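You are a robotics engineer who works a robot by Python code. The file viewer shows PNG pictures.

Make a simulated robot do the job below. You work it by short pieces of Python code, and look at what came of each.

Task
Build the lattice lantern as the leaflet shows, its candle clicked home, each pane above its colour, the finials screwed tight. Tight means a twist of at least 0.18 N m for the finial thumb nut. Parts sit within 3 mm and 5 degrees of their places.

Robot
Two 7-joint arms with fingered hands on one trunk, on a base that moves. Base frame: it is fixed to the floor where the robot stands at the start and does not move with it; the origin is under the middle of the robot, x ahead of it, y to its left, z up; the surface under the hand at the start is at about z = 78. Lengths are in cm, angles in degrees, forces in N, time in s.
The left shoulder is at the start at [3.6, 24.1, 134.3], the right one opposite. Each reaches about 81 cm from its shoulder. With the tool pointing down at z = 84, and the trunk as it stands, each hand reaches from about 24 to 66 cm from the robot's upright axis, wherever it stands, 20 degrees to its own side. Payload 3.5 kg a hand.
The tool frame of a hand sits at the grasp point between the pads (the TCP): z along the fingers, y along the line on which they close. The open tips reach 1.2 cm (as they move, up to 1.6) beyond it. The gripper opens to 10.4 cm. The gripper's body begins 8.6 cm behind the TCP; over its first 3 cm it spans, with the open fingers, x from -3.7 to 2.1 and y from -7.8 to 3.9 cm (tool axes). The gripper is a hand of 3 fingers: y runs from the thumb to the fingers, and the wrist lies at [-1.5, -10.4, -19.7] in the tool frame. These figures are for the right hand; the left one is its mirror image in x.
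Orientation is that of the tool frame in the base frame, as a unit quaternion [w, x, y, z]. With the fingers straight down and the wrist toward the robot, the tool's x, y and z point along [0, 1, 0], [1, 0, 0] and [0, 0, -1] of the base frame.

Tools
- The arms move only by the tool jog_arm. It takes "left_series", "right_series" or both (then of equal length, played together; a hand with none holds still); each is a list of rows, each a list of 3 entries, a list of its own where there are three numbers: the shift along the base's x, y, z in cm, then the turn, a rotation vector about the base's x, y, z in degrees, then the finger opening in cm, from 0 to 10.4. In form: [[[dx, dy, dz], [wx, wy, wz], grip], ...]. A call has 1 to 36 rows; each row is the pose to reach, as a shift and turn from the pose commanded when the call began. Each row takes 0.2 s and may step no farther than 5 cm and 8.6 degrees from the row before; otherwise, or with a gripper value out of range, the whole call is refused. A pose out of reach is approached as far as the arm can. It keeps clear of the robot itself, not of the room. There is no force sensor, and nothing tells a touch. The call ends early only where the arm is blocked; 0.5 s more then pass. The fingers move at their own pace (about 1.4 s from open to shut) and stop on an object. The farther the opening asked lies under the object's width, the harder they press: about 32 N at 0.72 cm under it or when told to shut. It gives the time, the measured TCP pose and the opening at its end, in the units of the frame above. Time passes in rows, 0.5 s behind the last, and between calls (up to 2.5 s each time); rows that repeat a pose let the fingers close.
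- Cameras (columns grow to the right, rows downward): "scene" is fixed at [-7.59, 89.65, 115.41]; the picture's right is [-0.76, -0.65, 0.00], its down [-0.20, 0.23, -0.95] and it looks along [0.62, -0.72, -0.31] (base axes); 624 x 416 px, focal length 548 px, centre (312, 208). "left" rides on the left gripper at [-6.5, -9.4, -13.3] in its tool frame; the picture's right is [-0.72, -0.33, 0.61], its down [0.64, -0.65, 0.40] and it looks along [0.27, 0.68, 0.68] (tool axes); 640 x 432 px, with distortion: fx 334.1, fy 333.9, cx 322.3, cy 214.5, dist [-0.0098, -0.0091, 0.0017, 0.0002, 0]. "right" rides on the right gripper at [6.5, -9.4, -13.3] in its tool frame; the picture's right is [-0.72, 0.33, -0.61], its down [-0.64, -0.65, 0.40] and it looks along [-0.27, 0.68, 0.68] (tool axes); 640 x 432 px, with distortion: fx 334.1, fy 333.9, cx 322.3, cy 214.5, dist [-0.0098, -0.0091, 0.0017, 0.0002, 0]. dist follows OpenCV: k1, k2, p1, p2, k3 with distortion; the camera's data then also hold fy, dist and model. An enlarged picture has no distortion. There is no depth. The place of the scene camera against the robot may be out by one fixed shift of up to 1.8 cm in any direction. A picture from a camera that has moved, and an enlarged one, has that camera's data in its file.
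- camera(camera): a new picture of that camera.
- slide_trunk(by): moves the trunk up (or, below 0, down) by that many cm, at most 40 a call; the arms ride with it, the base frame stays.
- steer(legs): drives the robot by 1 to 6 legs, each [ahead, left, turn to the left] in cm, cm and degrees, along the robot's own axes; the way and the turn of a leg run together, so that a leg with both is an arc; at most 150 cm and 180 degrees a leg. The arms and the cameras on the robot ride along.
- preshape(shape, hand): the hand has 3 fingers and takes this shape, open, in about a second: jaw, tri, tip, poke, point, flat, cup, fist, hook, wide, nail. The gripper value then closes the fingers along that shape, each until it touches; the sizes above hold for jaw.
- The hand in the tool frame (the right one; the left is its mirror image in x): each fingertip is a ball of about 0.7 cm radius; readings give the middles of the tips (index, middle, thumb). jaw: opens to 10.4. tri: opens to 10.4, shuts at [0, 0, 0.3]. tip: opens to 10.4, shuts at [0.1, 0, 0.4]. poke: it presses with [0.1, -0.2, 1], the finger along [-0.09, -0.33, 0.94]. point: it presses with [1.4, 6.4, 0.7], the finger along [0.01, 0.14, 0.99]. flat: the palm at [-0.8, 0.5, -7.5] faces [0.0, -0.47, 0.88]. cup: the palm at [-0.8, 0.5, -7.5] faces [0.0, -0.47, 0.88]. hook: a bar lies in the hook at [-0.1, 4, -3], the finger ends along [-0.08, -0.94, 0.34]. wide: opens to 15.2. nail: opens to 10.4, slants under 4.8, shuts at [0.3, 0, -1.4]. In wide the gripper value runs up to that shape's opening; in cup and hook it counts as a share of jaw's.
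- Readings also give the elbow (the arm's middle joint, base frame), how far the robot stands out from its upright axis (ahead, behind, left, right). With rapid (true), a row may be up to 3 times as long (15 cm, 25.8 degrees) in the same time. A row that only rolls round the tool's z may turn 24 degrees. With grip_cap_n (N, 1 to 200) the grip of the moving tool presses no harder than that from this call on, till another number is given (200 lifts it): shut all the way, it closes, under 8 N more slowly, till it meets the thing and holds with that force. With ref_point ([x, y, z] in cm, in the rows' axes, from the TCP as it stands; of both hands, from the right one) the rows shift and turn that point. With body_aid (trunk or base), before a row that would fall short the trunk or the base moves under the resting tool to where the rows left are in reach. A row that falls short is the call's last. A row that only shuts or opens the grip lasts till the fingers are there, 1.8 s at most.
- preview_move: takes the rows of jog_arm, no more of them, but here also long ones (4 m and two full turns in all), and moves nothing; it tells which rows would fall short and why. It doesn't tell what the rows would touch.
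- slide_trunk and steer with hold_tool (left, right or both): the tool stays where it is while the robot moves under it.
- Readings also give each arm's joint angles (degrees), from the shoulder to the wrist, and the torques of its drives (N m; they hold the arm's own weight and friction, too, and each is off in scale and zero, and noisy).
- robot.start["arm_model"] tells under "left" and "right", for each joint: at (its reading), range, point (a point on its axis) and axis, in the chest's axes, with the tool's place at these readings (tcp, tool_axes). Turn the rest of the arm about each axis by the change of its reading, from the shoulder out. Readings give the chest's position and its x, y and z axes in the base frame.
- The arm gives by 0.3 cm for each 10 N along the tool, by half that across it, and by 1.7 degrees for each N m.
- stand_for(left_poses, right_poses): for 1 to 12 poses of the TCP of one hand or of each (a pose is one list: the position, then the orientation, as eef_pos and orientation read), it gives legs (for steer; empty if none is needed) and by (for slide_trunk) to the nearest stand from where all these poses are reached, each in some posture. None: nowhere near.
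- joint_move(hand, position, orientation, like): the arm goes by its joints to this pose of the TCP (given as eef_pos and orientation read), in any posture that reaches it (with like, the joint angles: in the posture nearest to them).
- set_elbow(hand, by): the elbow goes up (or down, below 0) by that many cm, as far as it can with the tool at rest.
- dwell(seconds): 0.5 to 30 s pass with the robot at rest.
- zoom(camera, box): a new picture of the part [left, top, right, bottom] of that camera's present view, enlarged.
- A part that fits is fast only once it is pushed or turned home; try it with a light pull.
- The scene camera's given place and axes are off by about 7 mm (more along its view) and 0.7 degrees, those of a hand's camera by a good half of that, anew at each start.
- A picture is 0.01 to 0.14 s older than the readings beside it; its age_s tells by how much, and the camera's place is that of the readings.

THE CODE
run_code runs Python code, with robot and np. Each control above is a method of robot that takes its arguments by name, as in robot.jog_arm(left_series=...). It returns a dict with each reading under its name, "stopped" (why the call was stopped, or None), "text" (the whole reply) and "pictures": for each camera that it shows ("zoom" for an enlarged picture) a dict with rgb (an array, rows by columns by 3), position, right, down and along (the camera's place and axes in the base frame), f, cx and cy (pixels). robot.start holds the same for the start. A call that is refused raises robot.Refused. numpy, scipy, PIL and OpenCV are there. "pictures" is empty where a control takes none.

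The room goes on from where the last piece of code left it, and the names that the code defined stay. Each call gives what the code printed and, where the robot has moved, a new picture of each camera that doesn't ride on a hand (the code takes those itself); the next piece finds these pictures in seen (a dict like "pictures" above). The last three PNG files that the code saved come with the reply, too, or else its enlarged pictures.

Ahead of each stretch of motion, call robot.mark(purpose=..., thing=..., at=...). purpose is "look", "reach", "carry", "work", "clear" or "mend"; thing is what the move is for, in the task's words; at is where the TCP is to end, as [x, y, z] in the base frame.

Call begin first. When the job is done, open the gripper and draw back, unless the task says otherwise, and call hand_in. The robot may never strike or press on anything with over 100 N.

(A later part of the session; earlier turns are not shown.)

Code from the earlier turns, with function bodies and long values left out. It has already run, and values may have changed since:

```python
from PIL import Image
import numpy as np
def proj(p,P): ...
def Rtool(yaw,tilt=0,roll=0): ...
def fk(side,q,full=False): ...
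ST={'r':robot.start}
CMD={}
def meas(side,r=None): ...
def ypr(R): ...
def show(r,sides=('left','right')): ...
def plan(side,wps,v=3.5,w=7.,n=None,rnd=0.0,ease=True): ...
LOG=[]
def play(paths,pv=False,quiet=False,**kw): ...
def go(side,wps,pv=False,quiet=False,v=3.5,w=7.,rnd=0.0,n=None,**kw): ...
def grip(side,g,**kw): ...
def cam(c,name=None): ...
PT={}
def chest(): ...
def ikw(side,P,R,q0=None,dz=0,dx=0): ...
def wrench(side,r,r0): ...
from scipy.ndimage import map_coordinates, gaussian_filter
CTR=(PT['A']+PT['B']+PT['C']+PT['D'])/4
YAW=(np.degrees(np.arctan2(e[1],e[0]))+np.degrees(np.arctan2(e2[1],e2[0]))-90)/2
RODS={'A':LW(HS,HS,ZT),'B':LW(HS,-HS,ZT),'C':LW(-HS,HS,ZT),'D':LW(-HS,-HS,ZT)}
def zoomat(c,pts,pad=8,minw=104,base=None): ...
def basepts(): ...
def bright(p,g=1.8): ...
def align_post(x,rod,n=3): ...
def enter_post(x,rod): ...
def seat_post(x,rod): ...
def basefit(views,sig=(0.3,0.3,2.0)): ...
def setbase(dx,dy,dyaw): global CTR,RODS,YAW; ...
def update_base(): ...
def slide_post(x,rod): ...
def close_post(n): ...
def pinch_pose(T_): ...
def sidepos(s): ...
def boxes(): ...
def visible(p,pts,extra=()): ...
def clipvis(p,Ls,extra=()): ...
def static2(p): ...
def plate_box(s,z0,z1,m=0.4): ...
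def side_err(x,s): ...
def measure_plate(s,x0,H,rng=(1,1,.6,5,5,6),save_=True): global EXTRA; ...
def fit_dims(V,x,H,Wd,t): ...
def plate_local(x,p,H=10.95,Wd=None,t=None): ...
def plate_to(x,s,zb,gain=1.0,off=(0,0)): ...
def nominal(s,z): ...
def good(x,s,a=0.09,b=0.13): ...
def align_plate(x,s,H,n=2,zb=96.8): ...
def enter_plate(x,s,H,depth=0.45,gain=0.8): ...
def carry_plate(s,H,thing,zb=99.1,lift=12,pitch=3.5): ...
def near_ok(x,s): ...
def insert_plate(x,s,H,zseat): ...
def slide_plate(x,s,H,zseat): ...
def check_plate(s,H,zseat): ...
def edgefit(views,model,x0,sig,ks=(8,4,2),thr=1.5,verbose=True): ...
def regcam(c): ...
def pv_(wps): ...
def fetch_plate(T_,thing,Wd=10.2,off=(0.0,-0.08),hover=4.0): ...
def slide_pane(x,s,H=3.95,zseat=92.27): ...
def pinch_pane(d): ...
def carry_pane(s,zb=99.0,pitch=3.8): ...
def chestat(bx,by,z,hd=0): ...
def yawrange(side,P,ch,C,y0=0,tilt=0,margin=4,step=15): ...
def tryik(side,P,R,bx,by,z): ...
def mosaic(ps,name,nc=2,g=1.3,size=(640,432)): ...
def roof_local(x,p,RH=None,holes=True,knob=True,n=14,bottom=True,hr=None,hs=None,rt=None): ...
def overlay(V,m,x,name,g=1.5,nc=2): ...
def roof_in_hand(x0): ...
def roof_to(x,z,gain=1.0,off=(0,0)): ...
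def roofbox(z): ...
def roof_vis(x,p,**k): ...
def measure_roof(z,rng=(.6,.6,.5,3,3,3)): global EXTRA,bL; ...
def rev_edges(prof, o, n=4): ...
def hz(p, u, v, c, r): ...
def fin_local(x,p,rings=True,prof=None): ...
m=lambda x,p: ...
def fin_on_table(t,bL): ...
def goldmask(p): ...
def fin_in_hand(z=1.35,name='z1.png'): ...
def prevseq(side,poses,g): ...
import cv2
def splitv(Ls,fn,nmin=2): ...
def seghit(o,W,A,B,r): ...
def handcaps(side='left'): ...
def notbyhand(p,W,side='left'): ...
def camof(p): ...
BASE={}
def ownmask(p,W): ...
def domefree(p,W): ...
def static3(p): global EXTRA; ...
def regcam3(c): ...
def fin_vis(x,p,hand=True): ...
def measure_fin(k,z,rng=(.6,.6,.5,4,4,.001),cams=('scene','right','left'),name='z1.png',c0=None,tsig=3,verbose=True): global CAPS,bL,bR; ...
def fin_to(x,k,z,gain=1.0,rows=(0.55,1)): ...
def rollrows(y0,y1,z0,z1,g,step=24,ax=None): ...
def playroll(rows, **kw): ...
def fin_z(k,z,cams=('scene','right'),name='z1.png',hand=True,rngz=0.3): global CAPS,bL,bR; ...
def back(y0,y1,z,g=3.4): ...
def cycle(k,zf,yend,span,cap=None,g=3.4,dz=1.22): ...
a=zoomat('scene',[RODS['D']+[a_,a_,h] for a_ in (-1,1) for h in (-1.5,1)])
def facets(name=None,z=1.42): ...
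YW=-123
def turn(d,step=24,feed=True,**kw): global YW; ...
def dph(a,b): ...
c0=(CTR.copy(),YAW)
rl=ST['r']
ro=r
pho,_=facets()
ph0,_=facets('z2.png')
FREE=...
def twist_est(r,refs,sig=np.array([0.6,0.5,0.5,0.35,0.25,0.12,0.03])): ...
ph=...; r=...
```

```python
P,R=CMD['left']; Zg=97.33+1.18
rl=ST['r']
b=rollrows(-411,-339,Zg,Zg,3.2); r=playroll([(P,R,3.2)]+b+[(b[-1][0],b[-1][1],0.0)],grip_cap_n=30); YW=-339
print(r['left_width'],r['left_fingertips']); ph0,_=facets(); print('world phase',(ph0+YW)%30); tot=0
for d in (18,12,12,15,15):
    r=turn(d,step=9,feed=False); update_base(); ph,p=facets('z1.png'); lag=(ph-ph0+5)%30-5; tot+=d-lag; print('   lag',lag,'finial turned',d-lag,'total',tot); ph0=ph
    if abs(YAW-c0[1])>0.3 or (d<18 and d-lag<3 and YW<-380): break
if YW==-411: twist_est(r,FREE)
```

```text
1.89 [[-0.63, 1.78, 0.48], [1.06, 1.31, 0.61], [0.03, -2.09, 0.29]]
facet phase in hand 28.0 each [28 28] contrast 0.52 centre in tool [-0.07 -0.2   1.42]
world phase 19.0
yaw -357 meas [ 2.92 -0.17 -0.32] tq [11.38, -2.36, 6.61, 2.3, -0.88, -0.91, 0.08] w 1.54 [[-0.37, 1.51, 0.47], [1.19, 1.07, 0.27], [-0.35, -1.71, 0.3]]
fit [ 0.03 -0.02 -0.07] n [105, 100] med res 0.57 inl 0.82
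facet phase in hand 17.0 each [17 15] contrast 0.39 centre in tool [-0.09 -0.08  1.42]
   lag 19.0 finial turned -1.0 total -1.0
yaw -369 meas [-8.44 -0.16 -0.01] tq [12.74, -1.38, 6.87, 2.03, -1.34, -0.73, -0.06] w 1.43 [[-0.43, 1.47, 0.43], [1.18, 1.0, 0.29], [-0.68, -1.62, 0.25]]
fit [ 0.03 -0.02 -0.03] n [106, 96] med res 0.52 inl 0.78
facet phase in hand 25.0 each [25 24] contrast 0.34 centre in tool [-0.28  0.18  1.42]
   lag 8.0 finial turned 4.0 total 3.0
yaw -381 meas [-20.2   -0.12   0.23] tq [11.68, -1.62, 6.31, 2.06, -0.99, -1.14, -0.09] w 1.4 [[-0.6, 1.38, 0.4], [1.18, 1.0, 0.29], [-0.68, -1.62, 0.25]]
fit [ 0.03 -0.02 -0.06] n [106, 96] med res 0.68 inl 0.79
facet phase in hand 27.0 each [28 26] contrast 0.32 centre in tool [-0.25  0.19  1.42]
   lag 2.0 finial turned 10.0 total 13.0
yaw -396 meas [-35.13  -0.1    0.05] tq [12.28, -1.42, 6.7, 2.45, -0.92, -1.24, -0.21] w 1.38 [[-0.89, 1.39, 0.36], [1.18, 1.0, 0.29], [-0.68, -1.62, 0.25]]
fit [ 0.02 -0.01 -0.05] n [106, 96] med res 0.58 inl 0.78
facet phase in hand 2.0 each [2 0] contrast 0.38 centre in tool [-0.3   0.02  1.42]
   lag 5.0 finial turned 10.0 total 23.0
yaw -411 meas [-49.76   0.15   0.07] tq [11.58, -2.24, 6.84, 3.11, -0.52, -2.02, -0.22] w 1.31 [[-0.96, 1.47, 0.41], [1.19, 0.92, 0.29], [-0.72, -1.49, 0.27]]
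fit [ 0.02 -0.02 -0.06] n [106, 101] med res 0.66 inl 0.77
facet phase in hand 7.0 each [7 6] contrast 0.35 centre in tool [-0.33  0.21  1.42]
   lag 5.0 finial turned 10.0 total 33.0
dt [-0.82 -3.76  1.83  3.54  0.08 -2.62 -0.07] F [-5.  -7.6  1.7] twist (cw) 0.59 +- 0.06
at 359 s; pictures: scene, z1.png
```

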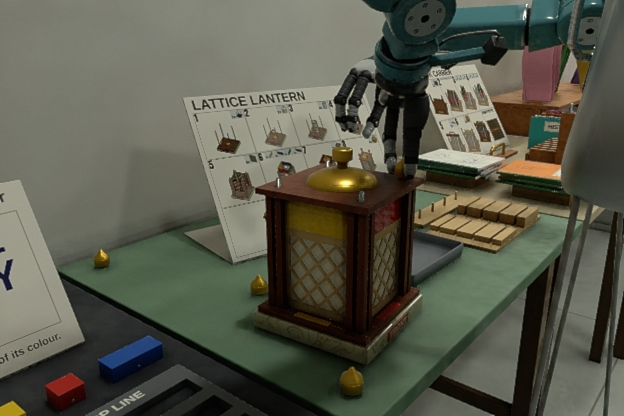

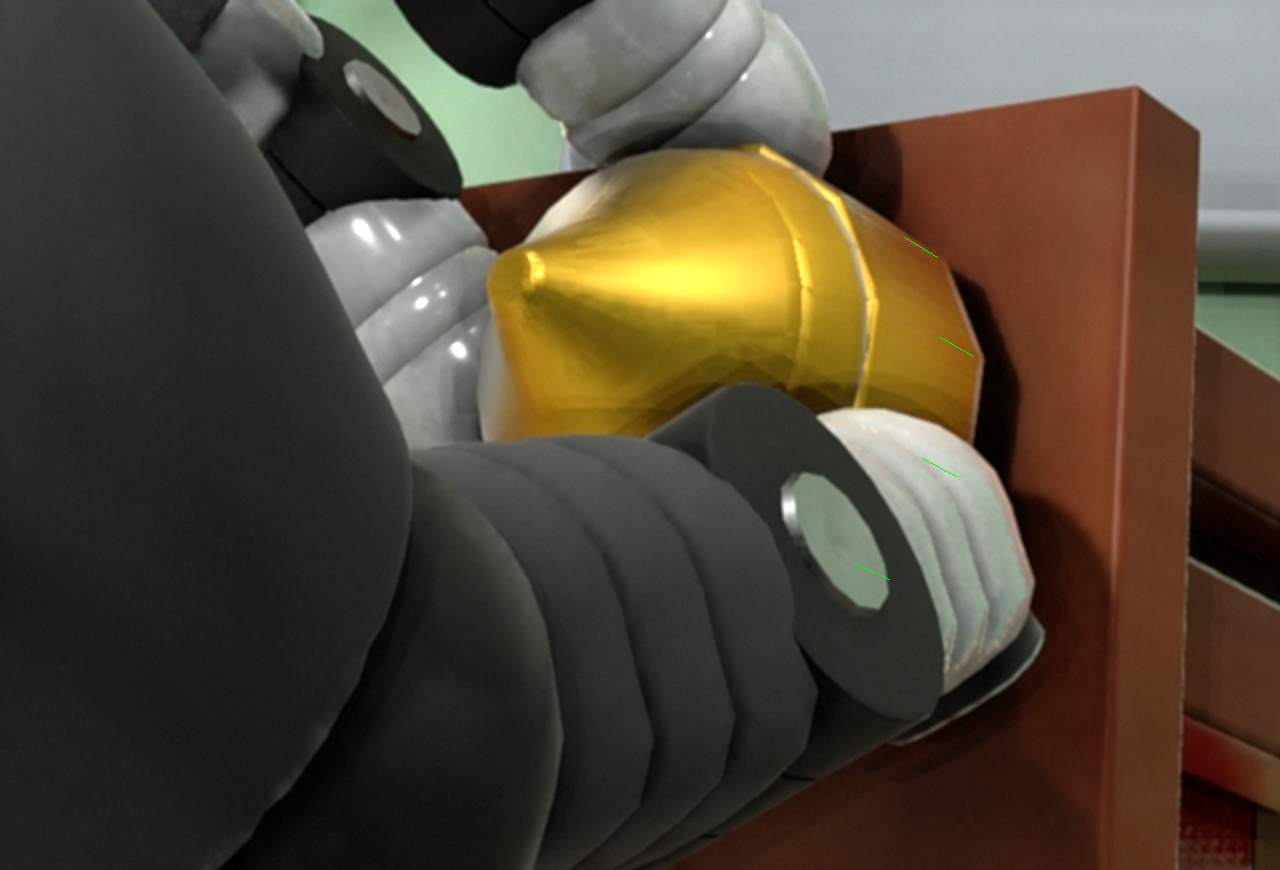

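```python
P,R=CMD['left']; t3=PT['f3']; Rg=Rtool(-20); G=np.r_[t3[0]+0.12,t3[1]-0.05,79.5]-Rg.apply([0.12,0.05,0])
lw=[(P+[0,0,3.8],R,None,2.0),([26,39,102.3],Rtool(-38),None,3.5),([23.5,48,99.5],Rtool(-25),None,3.5),(G+[-0.2,0.8,13],Rg,None,3.5),(G+[0,0.1,5],Rg,None,2.8)]
pl=plan('left',lw,rnd=0.9); pl=[(P,R,3.4),(P,R,4.0)]+[(p,r_,4.2) for p,r_,g in pl]
play({'left':pl},pv=True)
q=np.array(ST['r']['left_joint angles'])
for p,r_,g in pl[::2]+[(G,Rg,4)]:
    q,e,el=ikw('left',p,r_,q0=q); print(p,q,e,el)
```

```text
16 rows; left hand would fall short: row 13, 14, 15, 16 (row 13: joint 5, 7 at its end (1 is at the shoulder); short by 1.8 cm and 1.0 degrees; another posture of the arm reaches the last pose; with body_aid the robot looks for a place from which the rows are in reach)
left fingertips at the last pose, as now bent (base frame): [[23.8, 45.7, 84.3], [23.9, 47.8, 84.4], [21.0, 46.9, 84.5]]
[28.57 28.4  98.51] [  88.   24. -124.  118. -154.   44. -103.] 0.0 [ 25.2  61.4 132.6]
[28.57 28.4  99.49] [  90.   24. -124.  119. -153.   44. -103.] 0.0 [ 25.2  61.5 133.4]
[ 28.08  30.43 102.2 ] [  94.   28. -124.  126. -151.   46. -102.] 0.0 [ 24.5  63.6 135.5]
[ 26.51  36.88 102.27] [  93.   41. -127.  135. -158.   51.  -99.] 0.0 [ 21.1  69.5 135.1]
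[ 24.81  43.3  100.96] [  78.   59. -117.  140. -163.   56. -106.] 0.0 [ 13.6  76.  130.8]
[23.29 47.69 97.62] [  -1.   58.  -38.  139. -163.   62. -140.] 0.02 [ -1.8  76.1 118.8]
[22.62 47.54 91.36] [ -22.   30.  -14.  129. -163.   59. -171.] 1.02 [-11.2  66.  111. ]
[22.71 47.07 85.86] [ -19.   31.  -18.  117. -163.   49. -171.] 1.73 [-10.3  66.  110.7]
[22.74 46.85 79.5 ] [ -15.   30.  -24.  102. -163.   37. -171.] 2.16 [ -8.6  65.4 109.9]
at 359 s; pictures: scene
```

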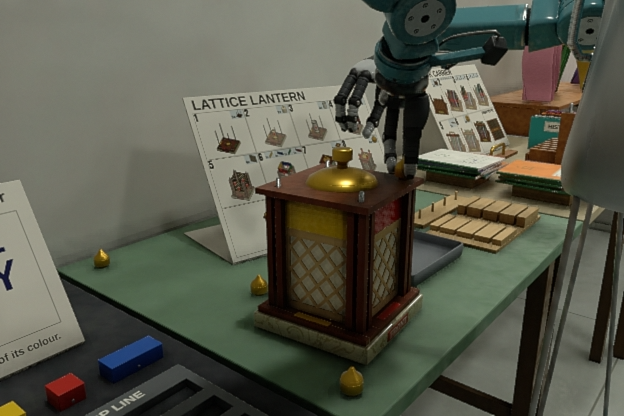

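```python
HP=np.array([[0,0,1.1],[0,3,0],[0,-3,0],[0,5,-5],[0,-6,-6],[3.7,3.9,-10],[-2.1,3.9,-10],[3.7,-7.8,-10],[-2.1,-7.8,-10],[-8.5,-9.4,-12],[-6.5,-11.5,-12],[-6.5,-7.5,-12]])
def jpath(q0,q1,side='left',n=11):
    ch,C=chest()
    for t in np.linspace(0,1,n):
        q=np.array(q0)+(np.array(q1)-q0)*t; P_,T_,pts,_=fk(side,q,True); W=ch+(C@(P_[:,None]+T_@HP.T)).T; i=W[:,2].argmin()
        print(round(t,1),'tcp',(ch+C@P_).round(0),'tilt',round(np.degrees(np.arccos(-(C@T_)[2,2]))),'lowest',W[i].round(0),'wrist',(ch+C@pts[5]).round(0),'elbow',(ch+C@pts[3]).round(0))
q=np.array(ST['r']['left_joint angles']); qa,e,_=ikw('left',[29.5,30,106],Rtool(-51),q0=q); qb,e2,_=ikw('left',[33,52,104],Rtool(-35),q0=np.array([14,38,-17,122,40,-85,5.])); print(qa,e,qb,e2)
jpath(qa,qb)
```

```text
[ 102.   28. -123.  126. -141.   42. -108.] 0.0 [  8.  42.  -9. 125.  50. -78.  -3.] 0.0
0.0 tcp [ 29.  30. 106.] tilt 1 lowest [ 29.  30. 105.] wrist [ 24.  39. 126.] elbow [ 24.  63. 139.]
0.1 tcp [ 21.  22. 110.] tilt 36 lowest [ 21.  22. 110.] wrist [ 23.  37. 127.] elbow [ 24.  64. 135.]
0.2 tcp [ 17.  17. 119.] tilt 73 lowest [ 27.  22. 118.] wrist [ 23.  37. 127.] elbow [ 24.  64. 132.]
0.3 tcp [ 20.  15. 130.] tilt 108 lowest [ 25.  21. 122.] wrist [ 24.  37. 128.] elbow [ 23.  65. 128.]
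0.4 tcp [ 27.  18. 138.] tilt 139 lowest [ 26.  21. 127.] wrist [ 25.  38. 128.] elbow [ 21.  66. 124.]
0.5 tcp [ 37.  25. 140.] tilt 146 lowest [ 35.  25. 129.] wrist [ 26.  40. 128.] elbow [ 18.  67. 121.]
0.6 tcp [ 45.  33. 135.] tilt 123 lowest [ 38.  44. 124.] wrist [ 26.  43. 128.] elbow [ 16.  67. 119.]
0.7 tcp [ 48.  41. 127.] tilt 92 lowest [ 35.  47. 117.] wrist [ 27.  47. 127.] elbow [ 13.  68. 117.]
0.8 tcp [ 47.  47. 117.] tilt 60 lowest [ 30.  48. 114.] wrist [ 27.  51. 126.] elbow [  9.  69. 115.]
0.9 tcp [ 41.  50. 109.] tilt 29 lowest [ 42.  50. 108.] wrist [ 26.  55. 125.] elbow [  6.  70. 114.]
1.0 tcp [ 33.  52. 104.] tilt 0 lowest [ 33.  52. 103.] wrist [ 25.  59. 124.] elbow [  2.  71. 114.]
at 359 s; pictures: none, as the robot has not moved
```

```python
for k in 'ABCD': print(k,proj(BASE['right'],[np.r_[RODS[k][:2],z] for z in (97.3,99,102)]).round(0).tolist())
def yawpath(keys,N):
    # keys: (t, P, yaw, grip); smooth piecewise-linear path with unwrapped yaw
    T=np.array([k[0] for k in keys],float); Ps=np.array([k[1] for k in keys],float); Y=np.array([k[2] for k in keys],float); Gs=np.array([k[3] for k in keys],float); out=[]
    for i in range(1,N+1):
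        t=T[-1]*i/N; h=min(0.8,t-T[0],T[-1]-t); ss=t+np.linspace(-h,h,9)
        out.append((np.array([np.interp(ss,T,Ps[:,j]).mean() for j in range(3)]),Rtool(np.interp(ss,T,Y).mean()),float(np.interp(t,T,Gs))))
    return out
def series(side,rows):
    P0,R0=CMD[side]; y=ypr(R0)[0]; acc=0; ser=[]
    for P_,R_,g in rows:
        yy=ypr(R_)[0]; acc+=(yy-y+180)%360-180; y=yy; ser.append([(P_-P0).round(4).tolist(),[0,0,round(acc,4)],g])
    return ser
P,R=CMD['left']; Rg=Rtool(-140); G=np.r_[t3[0]+0.15,t3[1]-0.03,79.5]-Rg.apply([0.12,0.05,0])
keys=[(0,P,-411,3.6),(2,P+[0,0,3.6],-395,4.2),(7,[28,32,103],-280,4.2),(11,[24.5,43,102.5],-188,4.2),(13.3,[22.6,48.5,99],-142,4.2),(15,[22.5,48,93.5],-140,4.2),(18.3,G+[0,0.1,5.5],-140,4.2),(19,G+[0,0.1,5],-140,4.2)]
pl=[(P,R,3.6),(P,R,4.0)]+yawpath(keys,19)
print(robot.preview_move(left_series=series('left',pl))['text'])
q=np.array(ST['r']['left_joint angles'])
for p,r_,g in pl[2:]+[(G,Rg,4)]:
    q,e,el=ikw('left',p,r_,q0=q); print(p,ypr(r_)[0].round(),q,e,el)
```

```text
A [[267.0, 102.0], [276.0, 91.0], [294.0, 70.0]]
B [[255.0, 146.0], [268.0, 132.0], [291.0, 106.0]]
C [[175.0, 24.0], [184.0, 9.0], [201.0, -17.0]]
D [[125.0, 46.0], [136.0, 26.0], [157.0, -11.0]]
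every row is in reach
left fingertips at the last pose, as now bent (base frame): [[21.0, 47.0, 84.3], [22.8, 45.8, 84.4], [23.4, 48.8, 84.5]]
[ 28.57  28.4  100.31] -43.0 [  88.   24. -121.  122. -153.   53.  -97.] 0.0 [ 25.2  61.3 132.8]
[ 28.55  28.56 101.75] -32.0 [  87.   23. -118.  125. -152.   65.  -88.] 0.0 [ 25.4  60.6 132.5]
[ 28.46  29.12 102.29] -12.0 [  84.   18. -114.  125. -149.   83.  -73.] 0.0 [ 25.8  58.3 130.8]
[ 28.34  29.84 102.47] 11.0 [  79.   13. -109.  121. -143.  100.  -56.] 0.0 [ 25.9  55.4 128.6]
[ 28.23  30.56 102.64] 34.0 [  74.    8. -102.  114. -136.  114.  -40.] 0.0 [ 25.4  52.9 126.2]
[ 28.11  31.28 102.82] 57.0 [  79.    3. -105.  106. -118.  114.  -18.] 0.0 [ 26.2  50.1 128.9]
[ 27.83  32.45 102.93] 80.0 [  81.    2. -105.   98. -104.  114.   -0.] 0.0 [ 26.3  49.5 129.6]
[ 27.12  34.75 102.88] 103.0 [  79.    5. -102.   95.  -94.  114.   16.] 0.0 [ 26.2  51.4 128.9]
[ 26.25  37.5  102.75] 126.0 [ 77.  12. -98.  94. -87. 112.  33.] 0.0 [ 25.8  55.  128. ]
[ 25.38  40.25 102.62] 149.0 [ 75.  21. -94.  96. -80. 107.  48.] 0.0 [ 24.6  59.6 127.4]
[ 24.51  42.92 102.19] 171.0 [ 72.  31. -92.  99. -76. 100.  61.] 0.0 [ 22.5  64.6 127. ]
[ 23.67  45.39 100.98] -168.0 [ 69.  41. -90. 102. -75.  90.  72.] 0.0 [ 19.5  69.1 126.7]
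[22.92 47.51 99.29] -150.0 [ 65.  50. -89. 105. -74.  80.  80.] 0.0 [ 16.1  72.7 126.6]
[22.57 48.26 96.72] -141.0 [ 62.  53. -89. 104. -76.  74.  82.] 0.0 [ 14.6  73.6 125.9]
[22.53 48.01 93.65] -140.0 [ 59.  51. -90. 100. -77.  71.  80.] 0.0 [ 14.7  72.9 124.5]
[22.6  47.75 90.92] -140.0 [ 56.  48. -91.  96. -78.  69.  78.] 0.0 [ 14.9  71.9 123.2]
[22.7  47.51 88.35] -140.0 [ 54.  45. -91.  91. -79.  67.  75.] 0.0 [ 15.1  70.9 121.9]
[22.78 47.29 85.96] -140.0 [ 52.  43. -92.  86. -79.  66.  72.] 0.0 [ 15.2  69.7 120.6]
[22.82 47.19 84.5 ] -140.0 [ 51.  41. -92.  82. -79.  65.  70.] 0.0 [ 15.3  69.  119.9]
[22.82 47.09 79.5 ] -140.0 [ 46.  35. -92.  70. -78.  63.  63.] 0.0 [ 15.3  66.2 117.3]
at 359 s; pictures: scene
```

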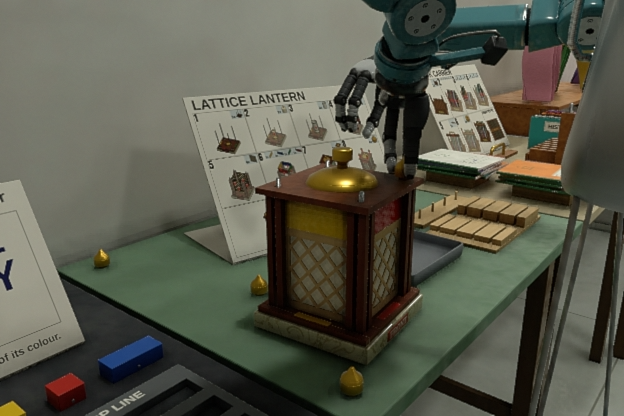

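```python
robot.mark(purpose='clear',thing='finial',at=(P+[0,0,3.6]).tolist())
rl=ST['r']; r=grip('left',4.0,quiet=True,grip_cap_n=10); twist_est(rl,[r]); print('yaw loaded/free',ypr(meas('left',rl)[1]),ypr(meas('left')[1]))
ph,_=facets(); print('world phase',(ph+YW)%30,'was',(7-411+1.2)%30); x=fin_z('D',97.3,name='z2.png'); FINS=['D']
robot.mark(purpose='reach',thing='finial',at=G.tolist())
r=playroll(pl[2:],rapid=True); show(r,('left',)); update_base()
bL=cam('left'); xf_=fin_on_table(t3,bL)
```

```text
dt [ 0.11 -1.8   1.39  2.29 -0.05 -1.7  -0.24] F [-3.1 -3.6  2.8] twist (cw) 0.60 +- 0.06
yaw loaded/free [-49.76   0.15   0.07] [-50.74  -0.01  -0.36]
facet phase in hand 10.0 each [10 11] contrast 0.52 centre in tool [0.25 0.2  1.42]
world phase 19.0 was 17.19999999999999
>> z 97.375 xy [ 0.02 -0.  ] tilt [0.02 0.11] cmd z - foot 1.135
t 365.5 stopped: None
left P [22.79 47.34 84.75] ypr [-139.95   -0.06   -0.41] w 4.11 | cmd [22.82 47.19 84.5 ] [-140.   -0.    0.] 
   q [59.4, 40.0, -105.9, 82.2, -70.2, 58.3, 68.3] elbow [17.32, 68.7, 122.38] 
   tq [10.11, 2.73, 4.21, 1.39, 0.4, 0.18, 0.01] tips [[-0.6, 2.81, 0.42], [1.11, 2.76, 0.39], [0.07, -2.95, 0.28]]
chest [-5.04, 27.22, 136.65] pitch 2.0 base [-6.48, 27.63, 0.1]
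fit [ 0.01 -0.03 -0.21] n [83, 88] med res 0.75 inl 0.73
base moved [-0.01 -0.01 -0.18] now [33.46 34.97 98.3 ] 7.35
coarse [22.66 46.92 78.2  -0.    0.01  0.  ] 0.9
fit [22.67 46.92 78.2  -0.    0.01  0.  ] n [50] med res 0.65 inl 0.86
finial [22.67 46.92 78.2 ] vs [22.71 46.99 81.2 ]
at 366 s; pictures: scene, z2.png, z1.png
```

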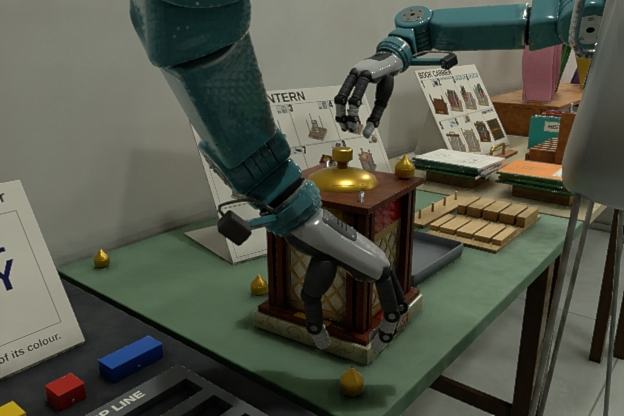

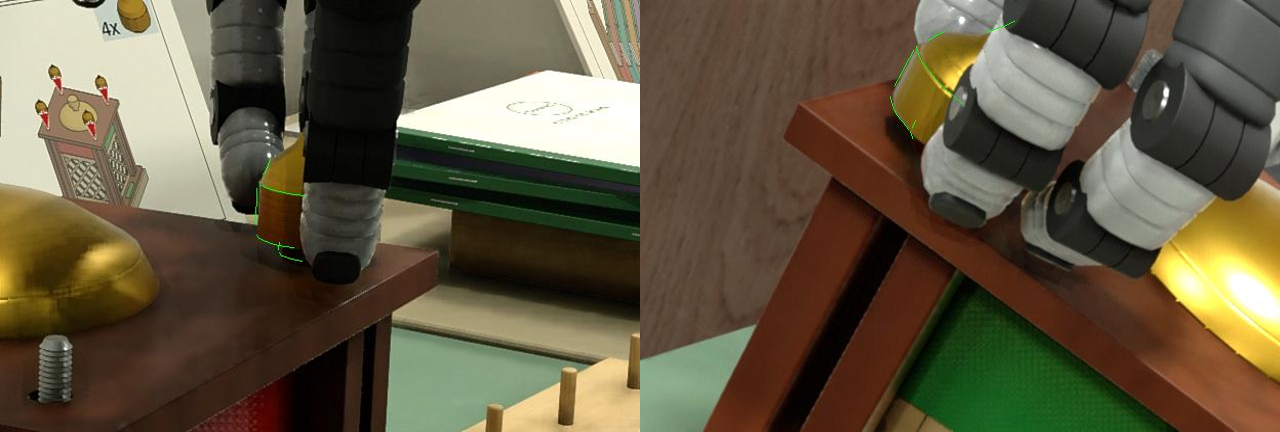

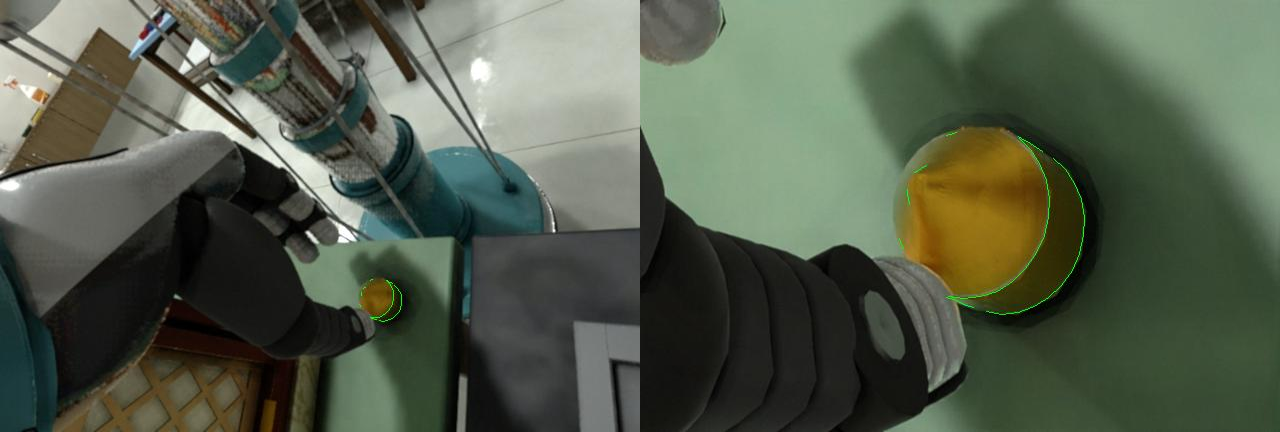

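```python
setbase(0.01,0.01,0.185); print(CTR,YAW,RODS)
FINS=[]; x=fin_z('D',97.33,hand=False); FINS=['D']
```

```text
[33.47 34.98 98.3 ] 7.539747360484715 {'A': array([38.45, 41.47, 98.3 ]), 'B': array([39.97, 30.  , 98.3 ]), 'C': array([26.98, 39.95, 98.3 ]), 'D': array([28.5 , 28.48, 98.3 ])}
>> z 97.385 xy [ 0.01 -0.02] tilt [0.21 0.21] cmd z - foot -12.885
at 366 s; pictures: z1.png
```

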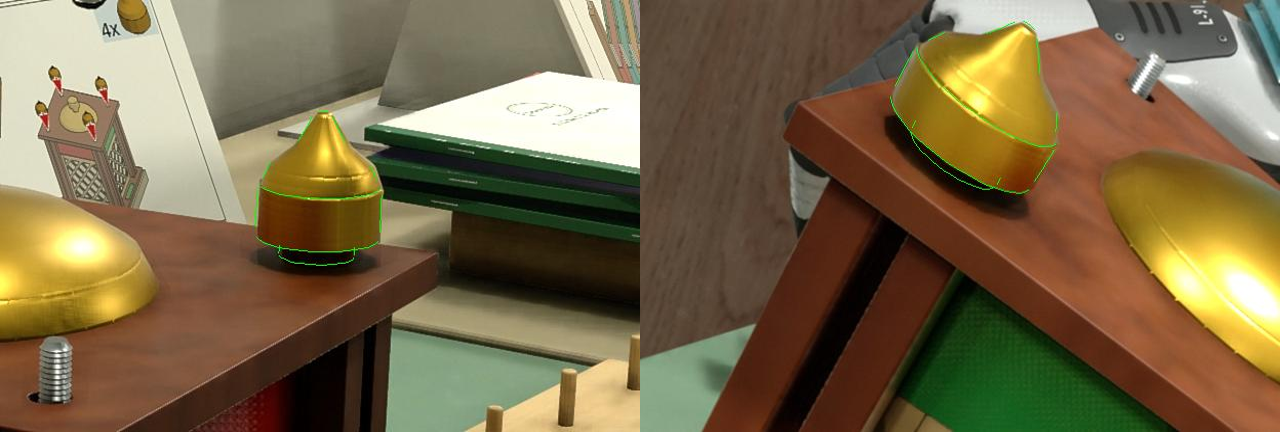

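```python
a2=zoomat('scene',[RODS['D']+[a_,a_,h] for a_ in (-1,1) for h in (-1.5,1)])
def shift_of(A,B,box):
    x0,y0,x1,y1=box; ga=gaussian_filter(np.sqrt(np.asarray(A['rgb']).astype(float)),(1,1,0)); gb=gaussian_filter(np.sqrt(np.asarray(B['rgb']).astype(float)),(1,1,0))
    e=lambda g:np.sqrt((np.gradient(g,axis=0)**2+np.gradient(g,axis=1)**2).sum(-1)).astype(np.float32); ea,eb=e(ga),e(gb); k=4
    T=cv2.resize(ea[y0:y1,x0:x1],None,fx=k,fy=k,interpolation=cv2.INTER_CUBIC); S=cv2.resize(eb[y0-8:y1+8,x0-8:x1+8],None,fx=k,fy=k,interpolation=cv2.INTER_CUBIC)
    m=cv2.matchTemplate(S,T,cv2.TM_CCOEFF_NORMED); j,i=np.unravel_index(m.argmax(),m.shape); return (i/k-8,j/k-8,round(float(m.max()),2))
print(a['cx'],a['cy'],a2['cx'],a2['cy'],a['f'])
print('tip',shift_of(a,a2,(295,92,345,125)),'roof corner',shift_of(a,a2,(380,235,440,290)),'band',shift_of(a,a2,(262,215,365,245)))
im=np.hstack([np.asarray(bright(p,2.0)['rgb']).astype(np.uint8)[80:310,230:450] for p in (a,a2)]); Image.fromarray(im).resize((1320,690),Image.BICUBIC).save('z1.png')
```

```text
-243.0 419.5 -242.4 419.5 3290.9
tip (np.float64(0.5), np.float64(0.75), 0.73) roof corner (np.float64(1.0), np.float64(0.5), 0.9) band (np.float64(0.5), np.float64(1.75), 0.96)
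at 366 s; pictures: z1.png
```

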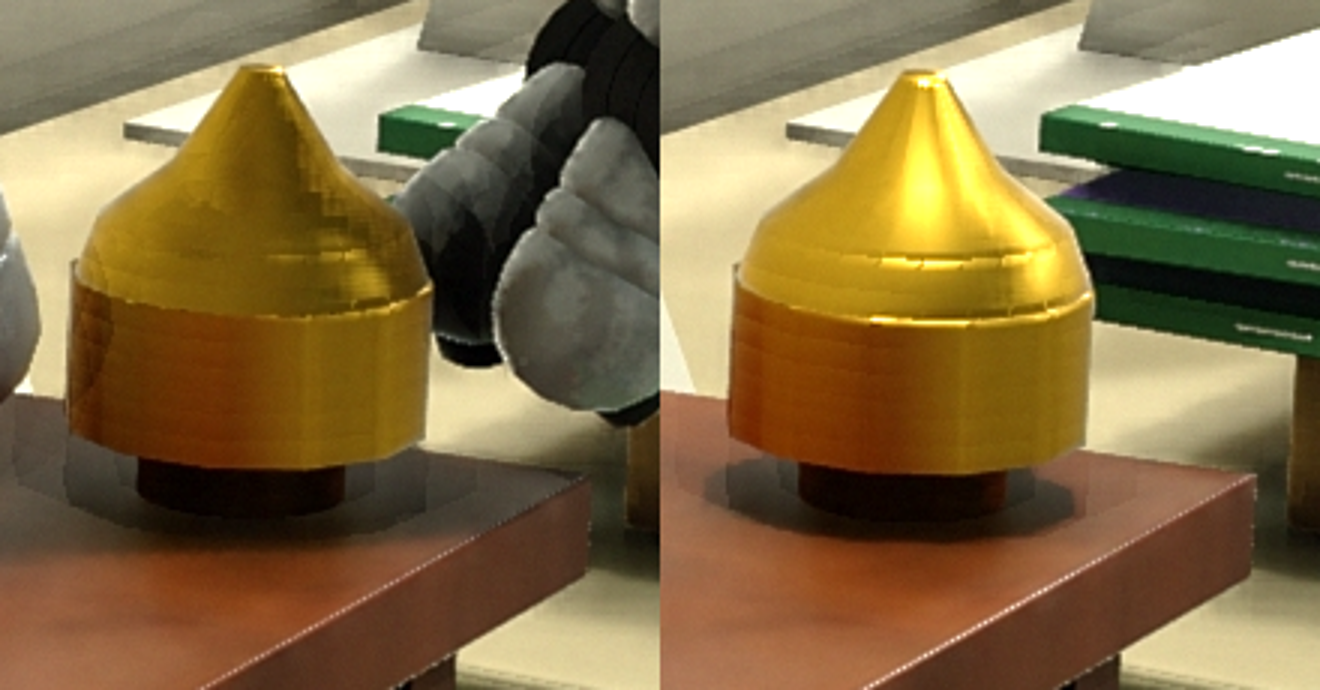

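```python
G=np.r_[22.72,46.83,79.42]-Rg.apply([0.15,0.0,0])
r=go('left',[(G,Rg,3.9,1.6)]); x,p0=fin_in_hand(1.42,'z2.png')
c=meas('left')[1].inv().apply(x[:3]-meas('left')[0])
if np.abs(c[:2]-[0.12,0.1]).max()<0.3:
    r=grip('left',0.0,grip_cap_n=10,quiet=True); print(r['left_width'],r['left_fingertips'],r['time']); x,p1=fin_in_hand(1.42)
```

```text
t 367.0 stopped: None
left P [22.44 47.01 79.52] ypr [-140.06   -0.21   -0.35] w 3.96 | cmd [22.62 46.94 79.42] [-140.   -0.    0.] 
   q [53.0, 33.9, -104.9, 69.9, -68.9, 56.6, 61.1] elbow [16.89, 65.7, 119.41] 
   tq [10.29, 1.93, 4.06, 1.1, 0.49, 0.3, -0.04] tips [[-0.59, 2.71, 0.35], [1.11, 2.66, 0.39], [0.01, -2.85, 0.3]]
chest [-5.05, 27.23, 136.65] pitch 2.0 base [-6.48, 27.63, 0.1]
coarse [22.38 46.93 78.09  2.83  4.78  0.  ] 0.89
fit [22.41 46.93 78.09  3.18  3.82  0.  ] n [51] med res 0.81 inl 0.71
in tool [0.05 0.08 1.43] axis [-4.53  1.1 ]
1.81 [[-0.59, 1.45, 0.44], [1.1, 1.64, 0.47], [0.01, -1.59, 0.31]] 368.7
coarse [22.44 46.72 78.11  3.04 -0.94 -0.01] 0.61
fit [22.45 46.7  78.11  3.6  -1.74 -0.01] n [41] med res 0.61 inl 0.83
in tool [0.27 0.2  1.42] axis [-1.27 -3.44]
at 369 s; pictures: scene, z2.png, z1.png
```

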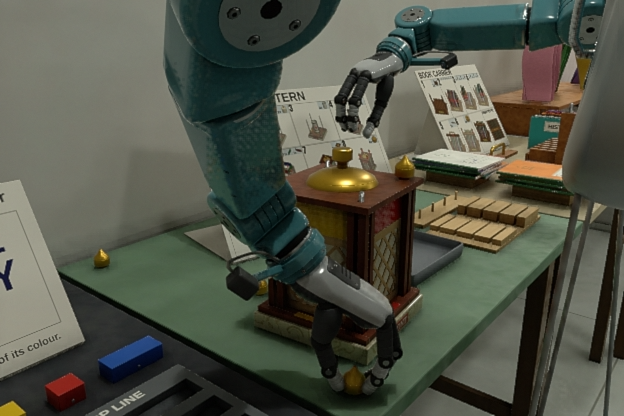

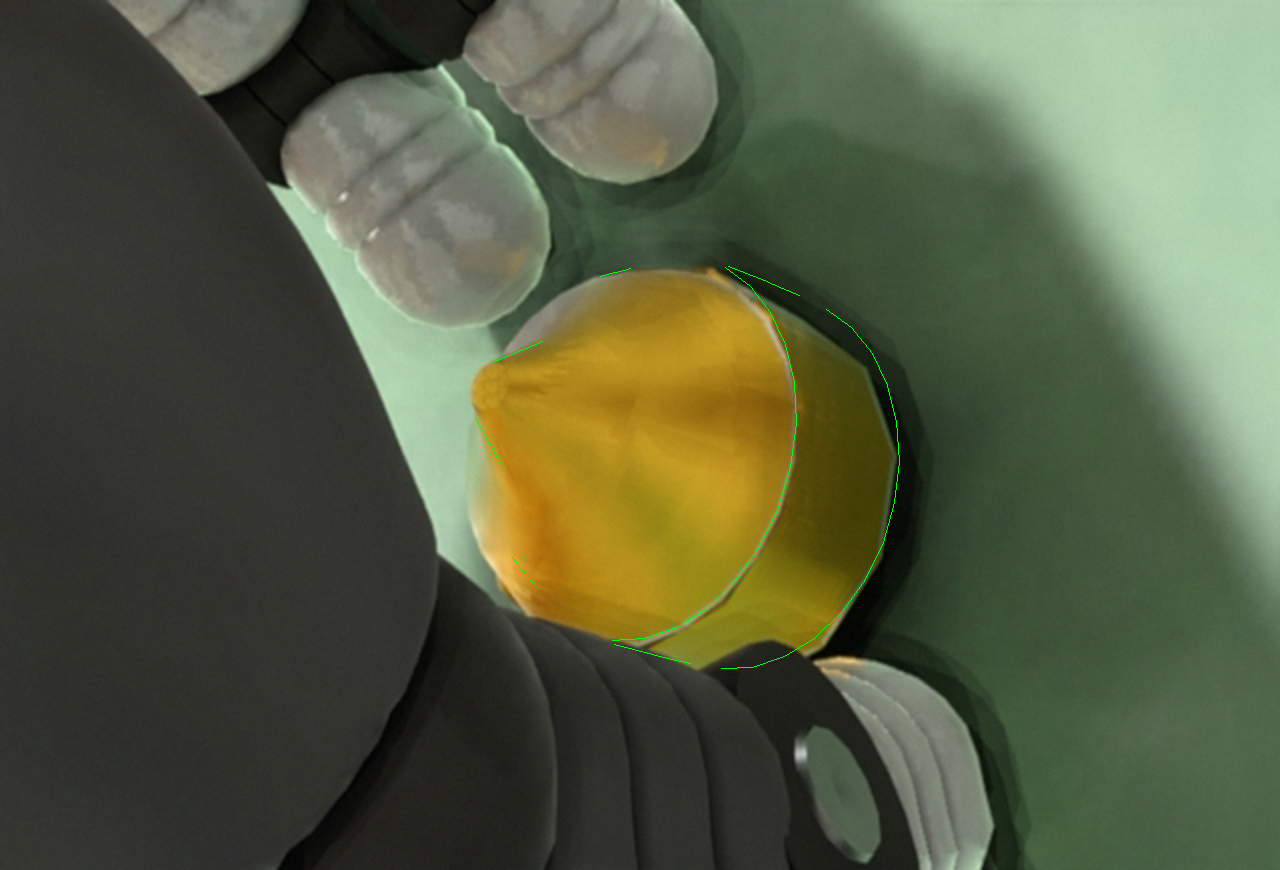

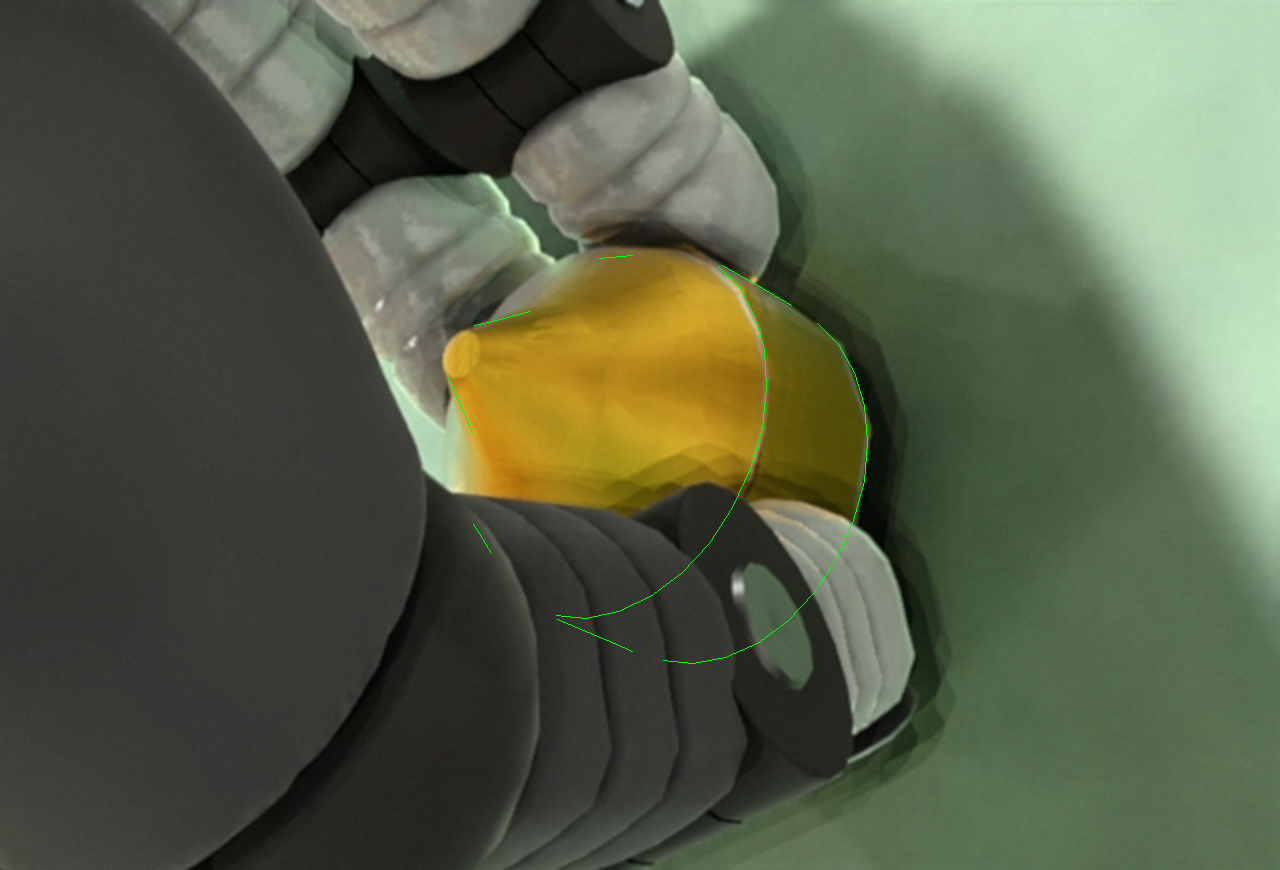

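```python
P,R=CMD['left']; K='C'; Y0=-111; Rh=Rtool(Y0); H=np.r_[RODS[K][:2]+[0.17,0.0],100.1]-Rh.apply([0.2,0.0,0])
wps=[(P+[0,0.1,3],R,None,1.6),(P+[-0.3,1.0,12],R,None,3.5),([22.8,47.3,100.5],Rtool(-133),None,3.5),(H+[-0.3,0.5,2.0],Rh,None,3.0),(H,Rh,None,1.2)]
pl=plan('left',wps,rnd=0.9,w=8.); print(len(pl))
seq=[(p,ypr(r_)[0]) for p,r_,g in pl]+[(H-[0,0,1.3],y) for y in range(Y0-24,-430,-24)]
print([round(s[1]) for s in seq]); print(prevseq('left',seq,0.0))
q=np.array(ST['r']['left_joint angles'])
for p,y in seq:
    q,e,el=ikw('left',p,Rtool(y),q0=q)
    if y<=Y0+0.1 and p[2]<100.2: print(round(y),q,e,el)
```

```text
13
[-140, -140, -140, -140, -140, -138, -135, -132, -124, -116, -111, -111, -111, -135, -159, -183, -207, -231, -255, -279, -303, -327, -351, -375, -399, -423]
left hand would fall short: row 25 (row 25: joint 5 at its end (1 is at the shoulder); short by 0.1 cm and 25.0 degrees; another posture of the arm reaches the last pose; with body_aid the robot looks for a place from which the rows are in reach)
left fingertips at the last pose, as now bent (base frame): [[27.0, 38.5, 98.6], [28.6, 39.2, 98.6], [26.1, 41.5, 98.7]]
-140 [  54.   35. -105.   71.  -69.   57.   62.] 0.0 [ 17.2  66.2 119.6]
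-140 [  56.   37. -105.   76.  -70.   57.   64.] 0.0 [ 17.3  67.2 120.7]
-140 [  59.   40. -105.   82.  -71.   58.   68.] 0.0 [ 17.2  68.6 122.2]
-140 [  62.   44. -105.   90.  -72.   59.   72.] 0.0 [ 17.   70.3 124.1]
-140 [  66.   48. -105.   96.  -72.   62.   76.] 0.0 [ 16.7  71.7 125.9]
-138 [  69.   51. -104.  102.  -71.   63.   81.] 0.0 [ 16.2  72.9 127.7]
-135 [  72.   54. -103.  107.  -70.   64.   86.] 0.0 [ 15.7  73.9 129.2]
-132 [  75.   54. -101.  109.  -69.   64.   91.] 0.0 [ 15.8  74.1 130.2]
-111 [  74.   47. -100.  107.  -74.   50.  116.] 0.0 [ 18.2  71.6 129.3]
-135 [ 73.  39. -99.  97. -68.  65.  92.] 0.0 [ 20.7  68.1 128.1]
-159 [  75.   31. -100.   90.  -68.   79.   74.] 0.0 [ 22.9  64.4 128.1]
-183 [  77.   24. -103.   87.  -71.   89.   58.] 0.0 [ 24.5  60.8 128.4]
-207 [  79.   18. -107.   87.  -76.   96.   43.] 0.0 [ 25.5  57.9 129. ]
-231 [  81.   14. -111.   91.  -84.   99.   29.] 0.0 [ 26.2  55.7 129.9]
-255 [  84.   11. -116.   99.  -93.  100.   16.] 0.0 [ 26.6  54.5 131. ]
-279 [  87.   10. -121.  108. -103.   98.    4.] 0.0 [ 26.9  54.  132.6]
-303 [  91.   10. -128.  118. -116.   94.   -7.] 0.0 [ 27.   54.1 134.4]
-327 [  96.   10. -136.  126. -131.   87.  -18.] 0.0 [ 27.1  54.7 136.5]
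-351 [ 101.   12. -145.  132. -149.   77.  -29.] 0.0 [ 26.8  55.8 139. ]
-375 [  86.   38. -128.  133. -163.   70.  -75.] 0.68 [ 21.7  68.2 132.2]
-399 [  82.   49. -123.  131. -163.   48. -106.] 0.0 [ 17.9  72.6 131.4]
-423 [  98.   44. -139.  124. -157.   22. -121.] 0.0 [ 20.1  70.9 136.9]
at 369 s; pictures: scene
```

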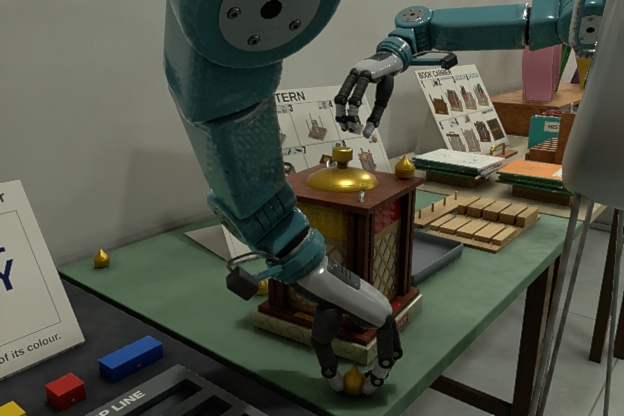

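```python
robot.mark(purpose='carry',thing='finial',at=(H-[0,0,1.2]).tolist())
r=play({'left':pl}); update_base()
x,V=measure_fin(K,98.9,rng=(.6,.6,.5,5,5,.001))
```

```text
t 371.7 stopped: None
left P [ 26.77  40.06 100.25] ypr [-111.2    -0.09   -0.13] w 1.65 | cmd [ 26.97  40.02 100.1 ] [-111.   -0.    0.] 
   q [76.6, 47.4, -102.0, 107.7, -72.7, 50.0, 115.2] elbow [18.41, 71.53, 129.94] 
   tq [11.03, 1.5, 5.87, 1.09, 0.49, -0.32, -0.04] tips [[-0.67, 1.47, 0.4], [1.11, 1.46, 0.41], [0.0, -1.72, 0.28]]
chest [-5.14, 27.26, 136.37] pitch 2.1 base [-6.48, 27.63, 0.1]
fit [ 0.03 -0.02  0.01] n [105, 99] med res 0.51 inl 0.8
fit [-0.02  0.04 -0.    0.01 -0.01 -0.01] n [162] med res 0.45 inl 0.94
fit [-0.03 -0.13  0.13  0.07  0.15 -0.11] n [183] med res 0.28 inl 0.87
fit [ 0.04 -0.06  0.03 -0.19 -0.08 -0.01] n [102] med res 0.22 inl 0.97
coarse [27.12 39.94 98.93  2.14  2.32  0.  ] 0.67
fit [27.15 39.9  98.96  1.02  1.34  0.  ] n [71, 33, 29] med res 0.66 inl 0.8
>> foot-rod [0.163, -0.049, 0.663] z 98.962 tilt [1.02 1.34] in cmd tool [0.21 0.05 1.14]
at 372 s; pictures: scene, z1.png
```

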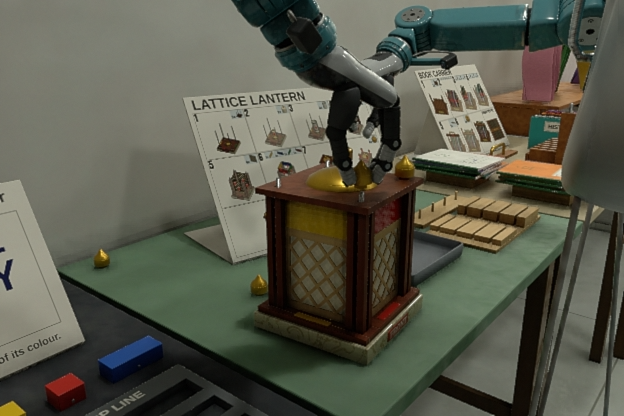

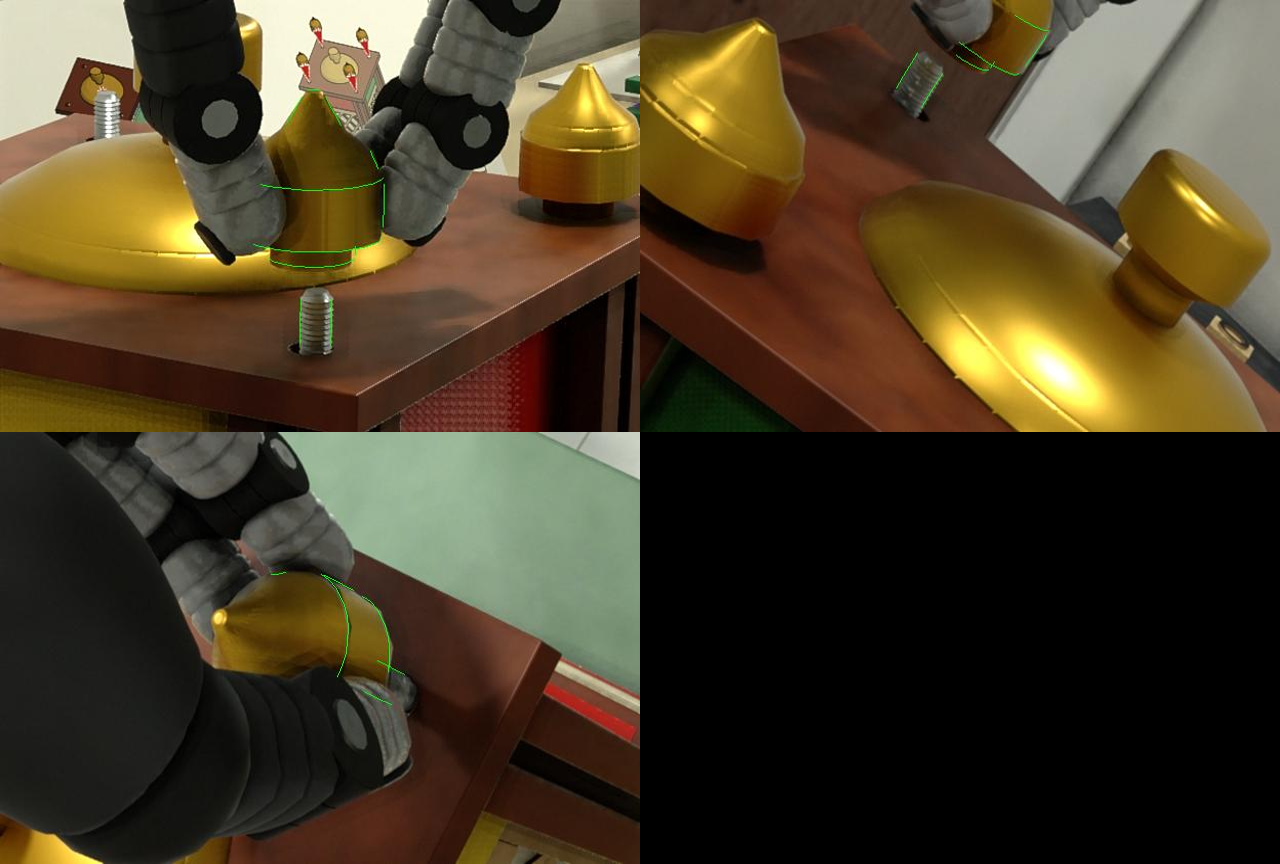

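```python
r0=ST['r']; r=fin_to(x,K,98.42)
x,V=measure_fin(K,98.42,rng=(.3,.3,.3,4,4,.001),name='z2.png')
if np.hypot(*(x[:2]-RODS[K][:2]))<0.13:
    r0=ST['r']; r=fin_to(x,K,97.63,gain=0.7,rows=(0.2,0.5,0.8,1)); print(wrench('left',r,r0))
    x,V=measure_fin(K,97.8,rng=(.3,.3,.4,4,4,.001))
```

```text
fit [-0.03  0.04 -0.    0.01 -0.01 -0.01] n [162] med res 0.55 inl 0.88
fit [ 0.01 -0.16  0.13  0.1   0.12 -0.02] n [178] med res 0.33 inl 0.88
fit [-0.03 -0.07  0.   -0.19 -0.04  0.02] n [99] med res 0.23 inl 0.96
coarse [26.94 39.88 98.37 -1.    3.2   0.  ] 0.66
fit [26.98 39.91 98.39 -0.17  2.02  0.  ] n [72, 36, 31] med res 0.74 inl 0.7
>> foot-rod [-0.002, -0.042, 0.096] z 98.394 tilt [-0.17  2.02] in cmd tool [0.22 0.09 1.16]
(array([ 0.1, -0. , -1.5]), array([ 0.14, -0.18,  0.07]), array([ 0.6,  0.1, -1.5]))
fit [-0.03  0.04 -0.    0.01 -0.01 -0.01] n [150] med res 0.5 inl 0.93
fit [ 0.01 -0.18  0.11  0.16  0.13 -0.02] n [163] med res 0.28 inl 0.89
fit [-0.04 -0.11 -0.06 -0.24 -0.02 -0.  ] n [96] med res 0.22 inl 0.97
coarse [26.99 40.02 97.72  2.48  0.56  0.  ] 0.69
fit [27.02 39.99 97.74  1.96  0.21  0.  ] n [75, 39, 28] med res 0.59 inl 0.76
>> foot-rod [0.036, 0.042, -0.557] z 97.742 tilt [1.96 0.21] in cmd tool [0.24 0.02 1.05]
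at 374 s; pictures: scene, z2.png, z1.png
```

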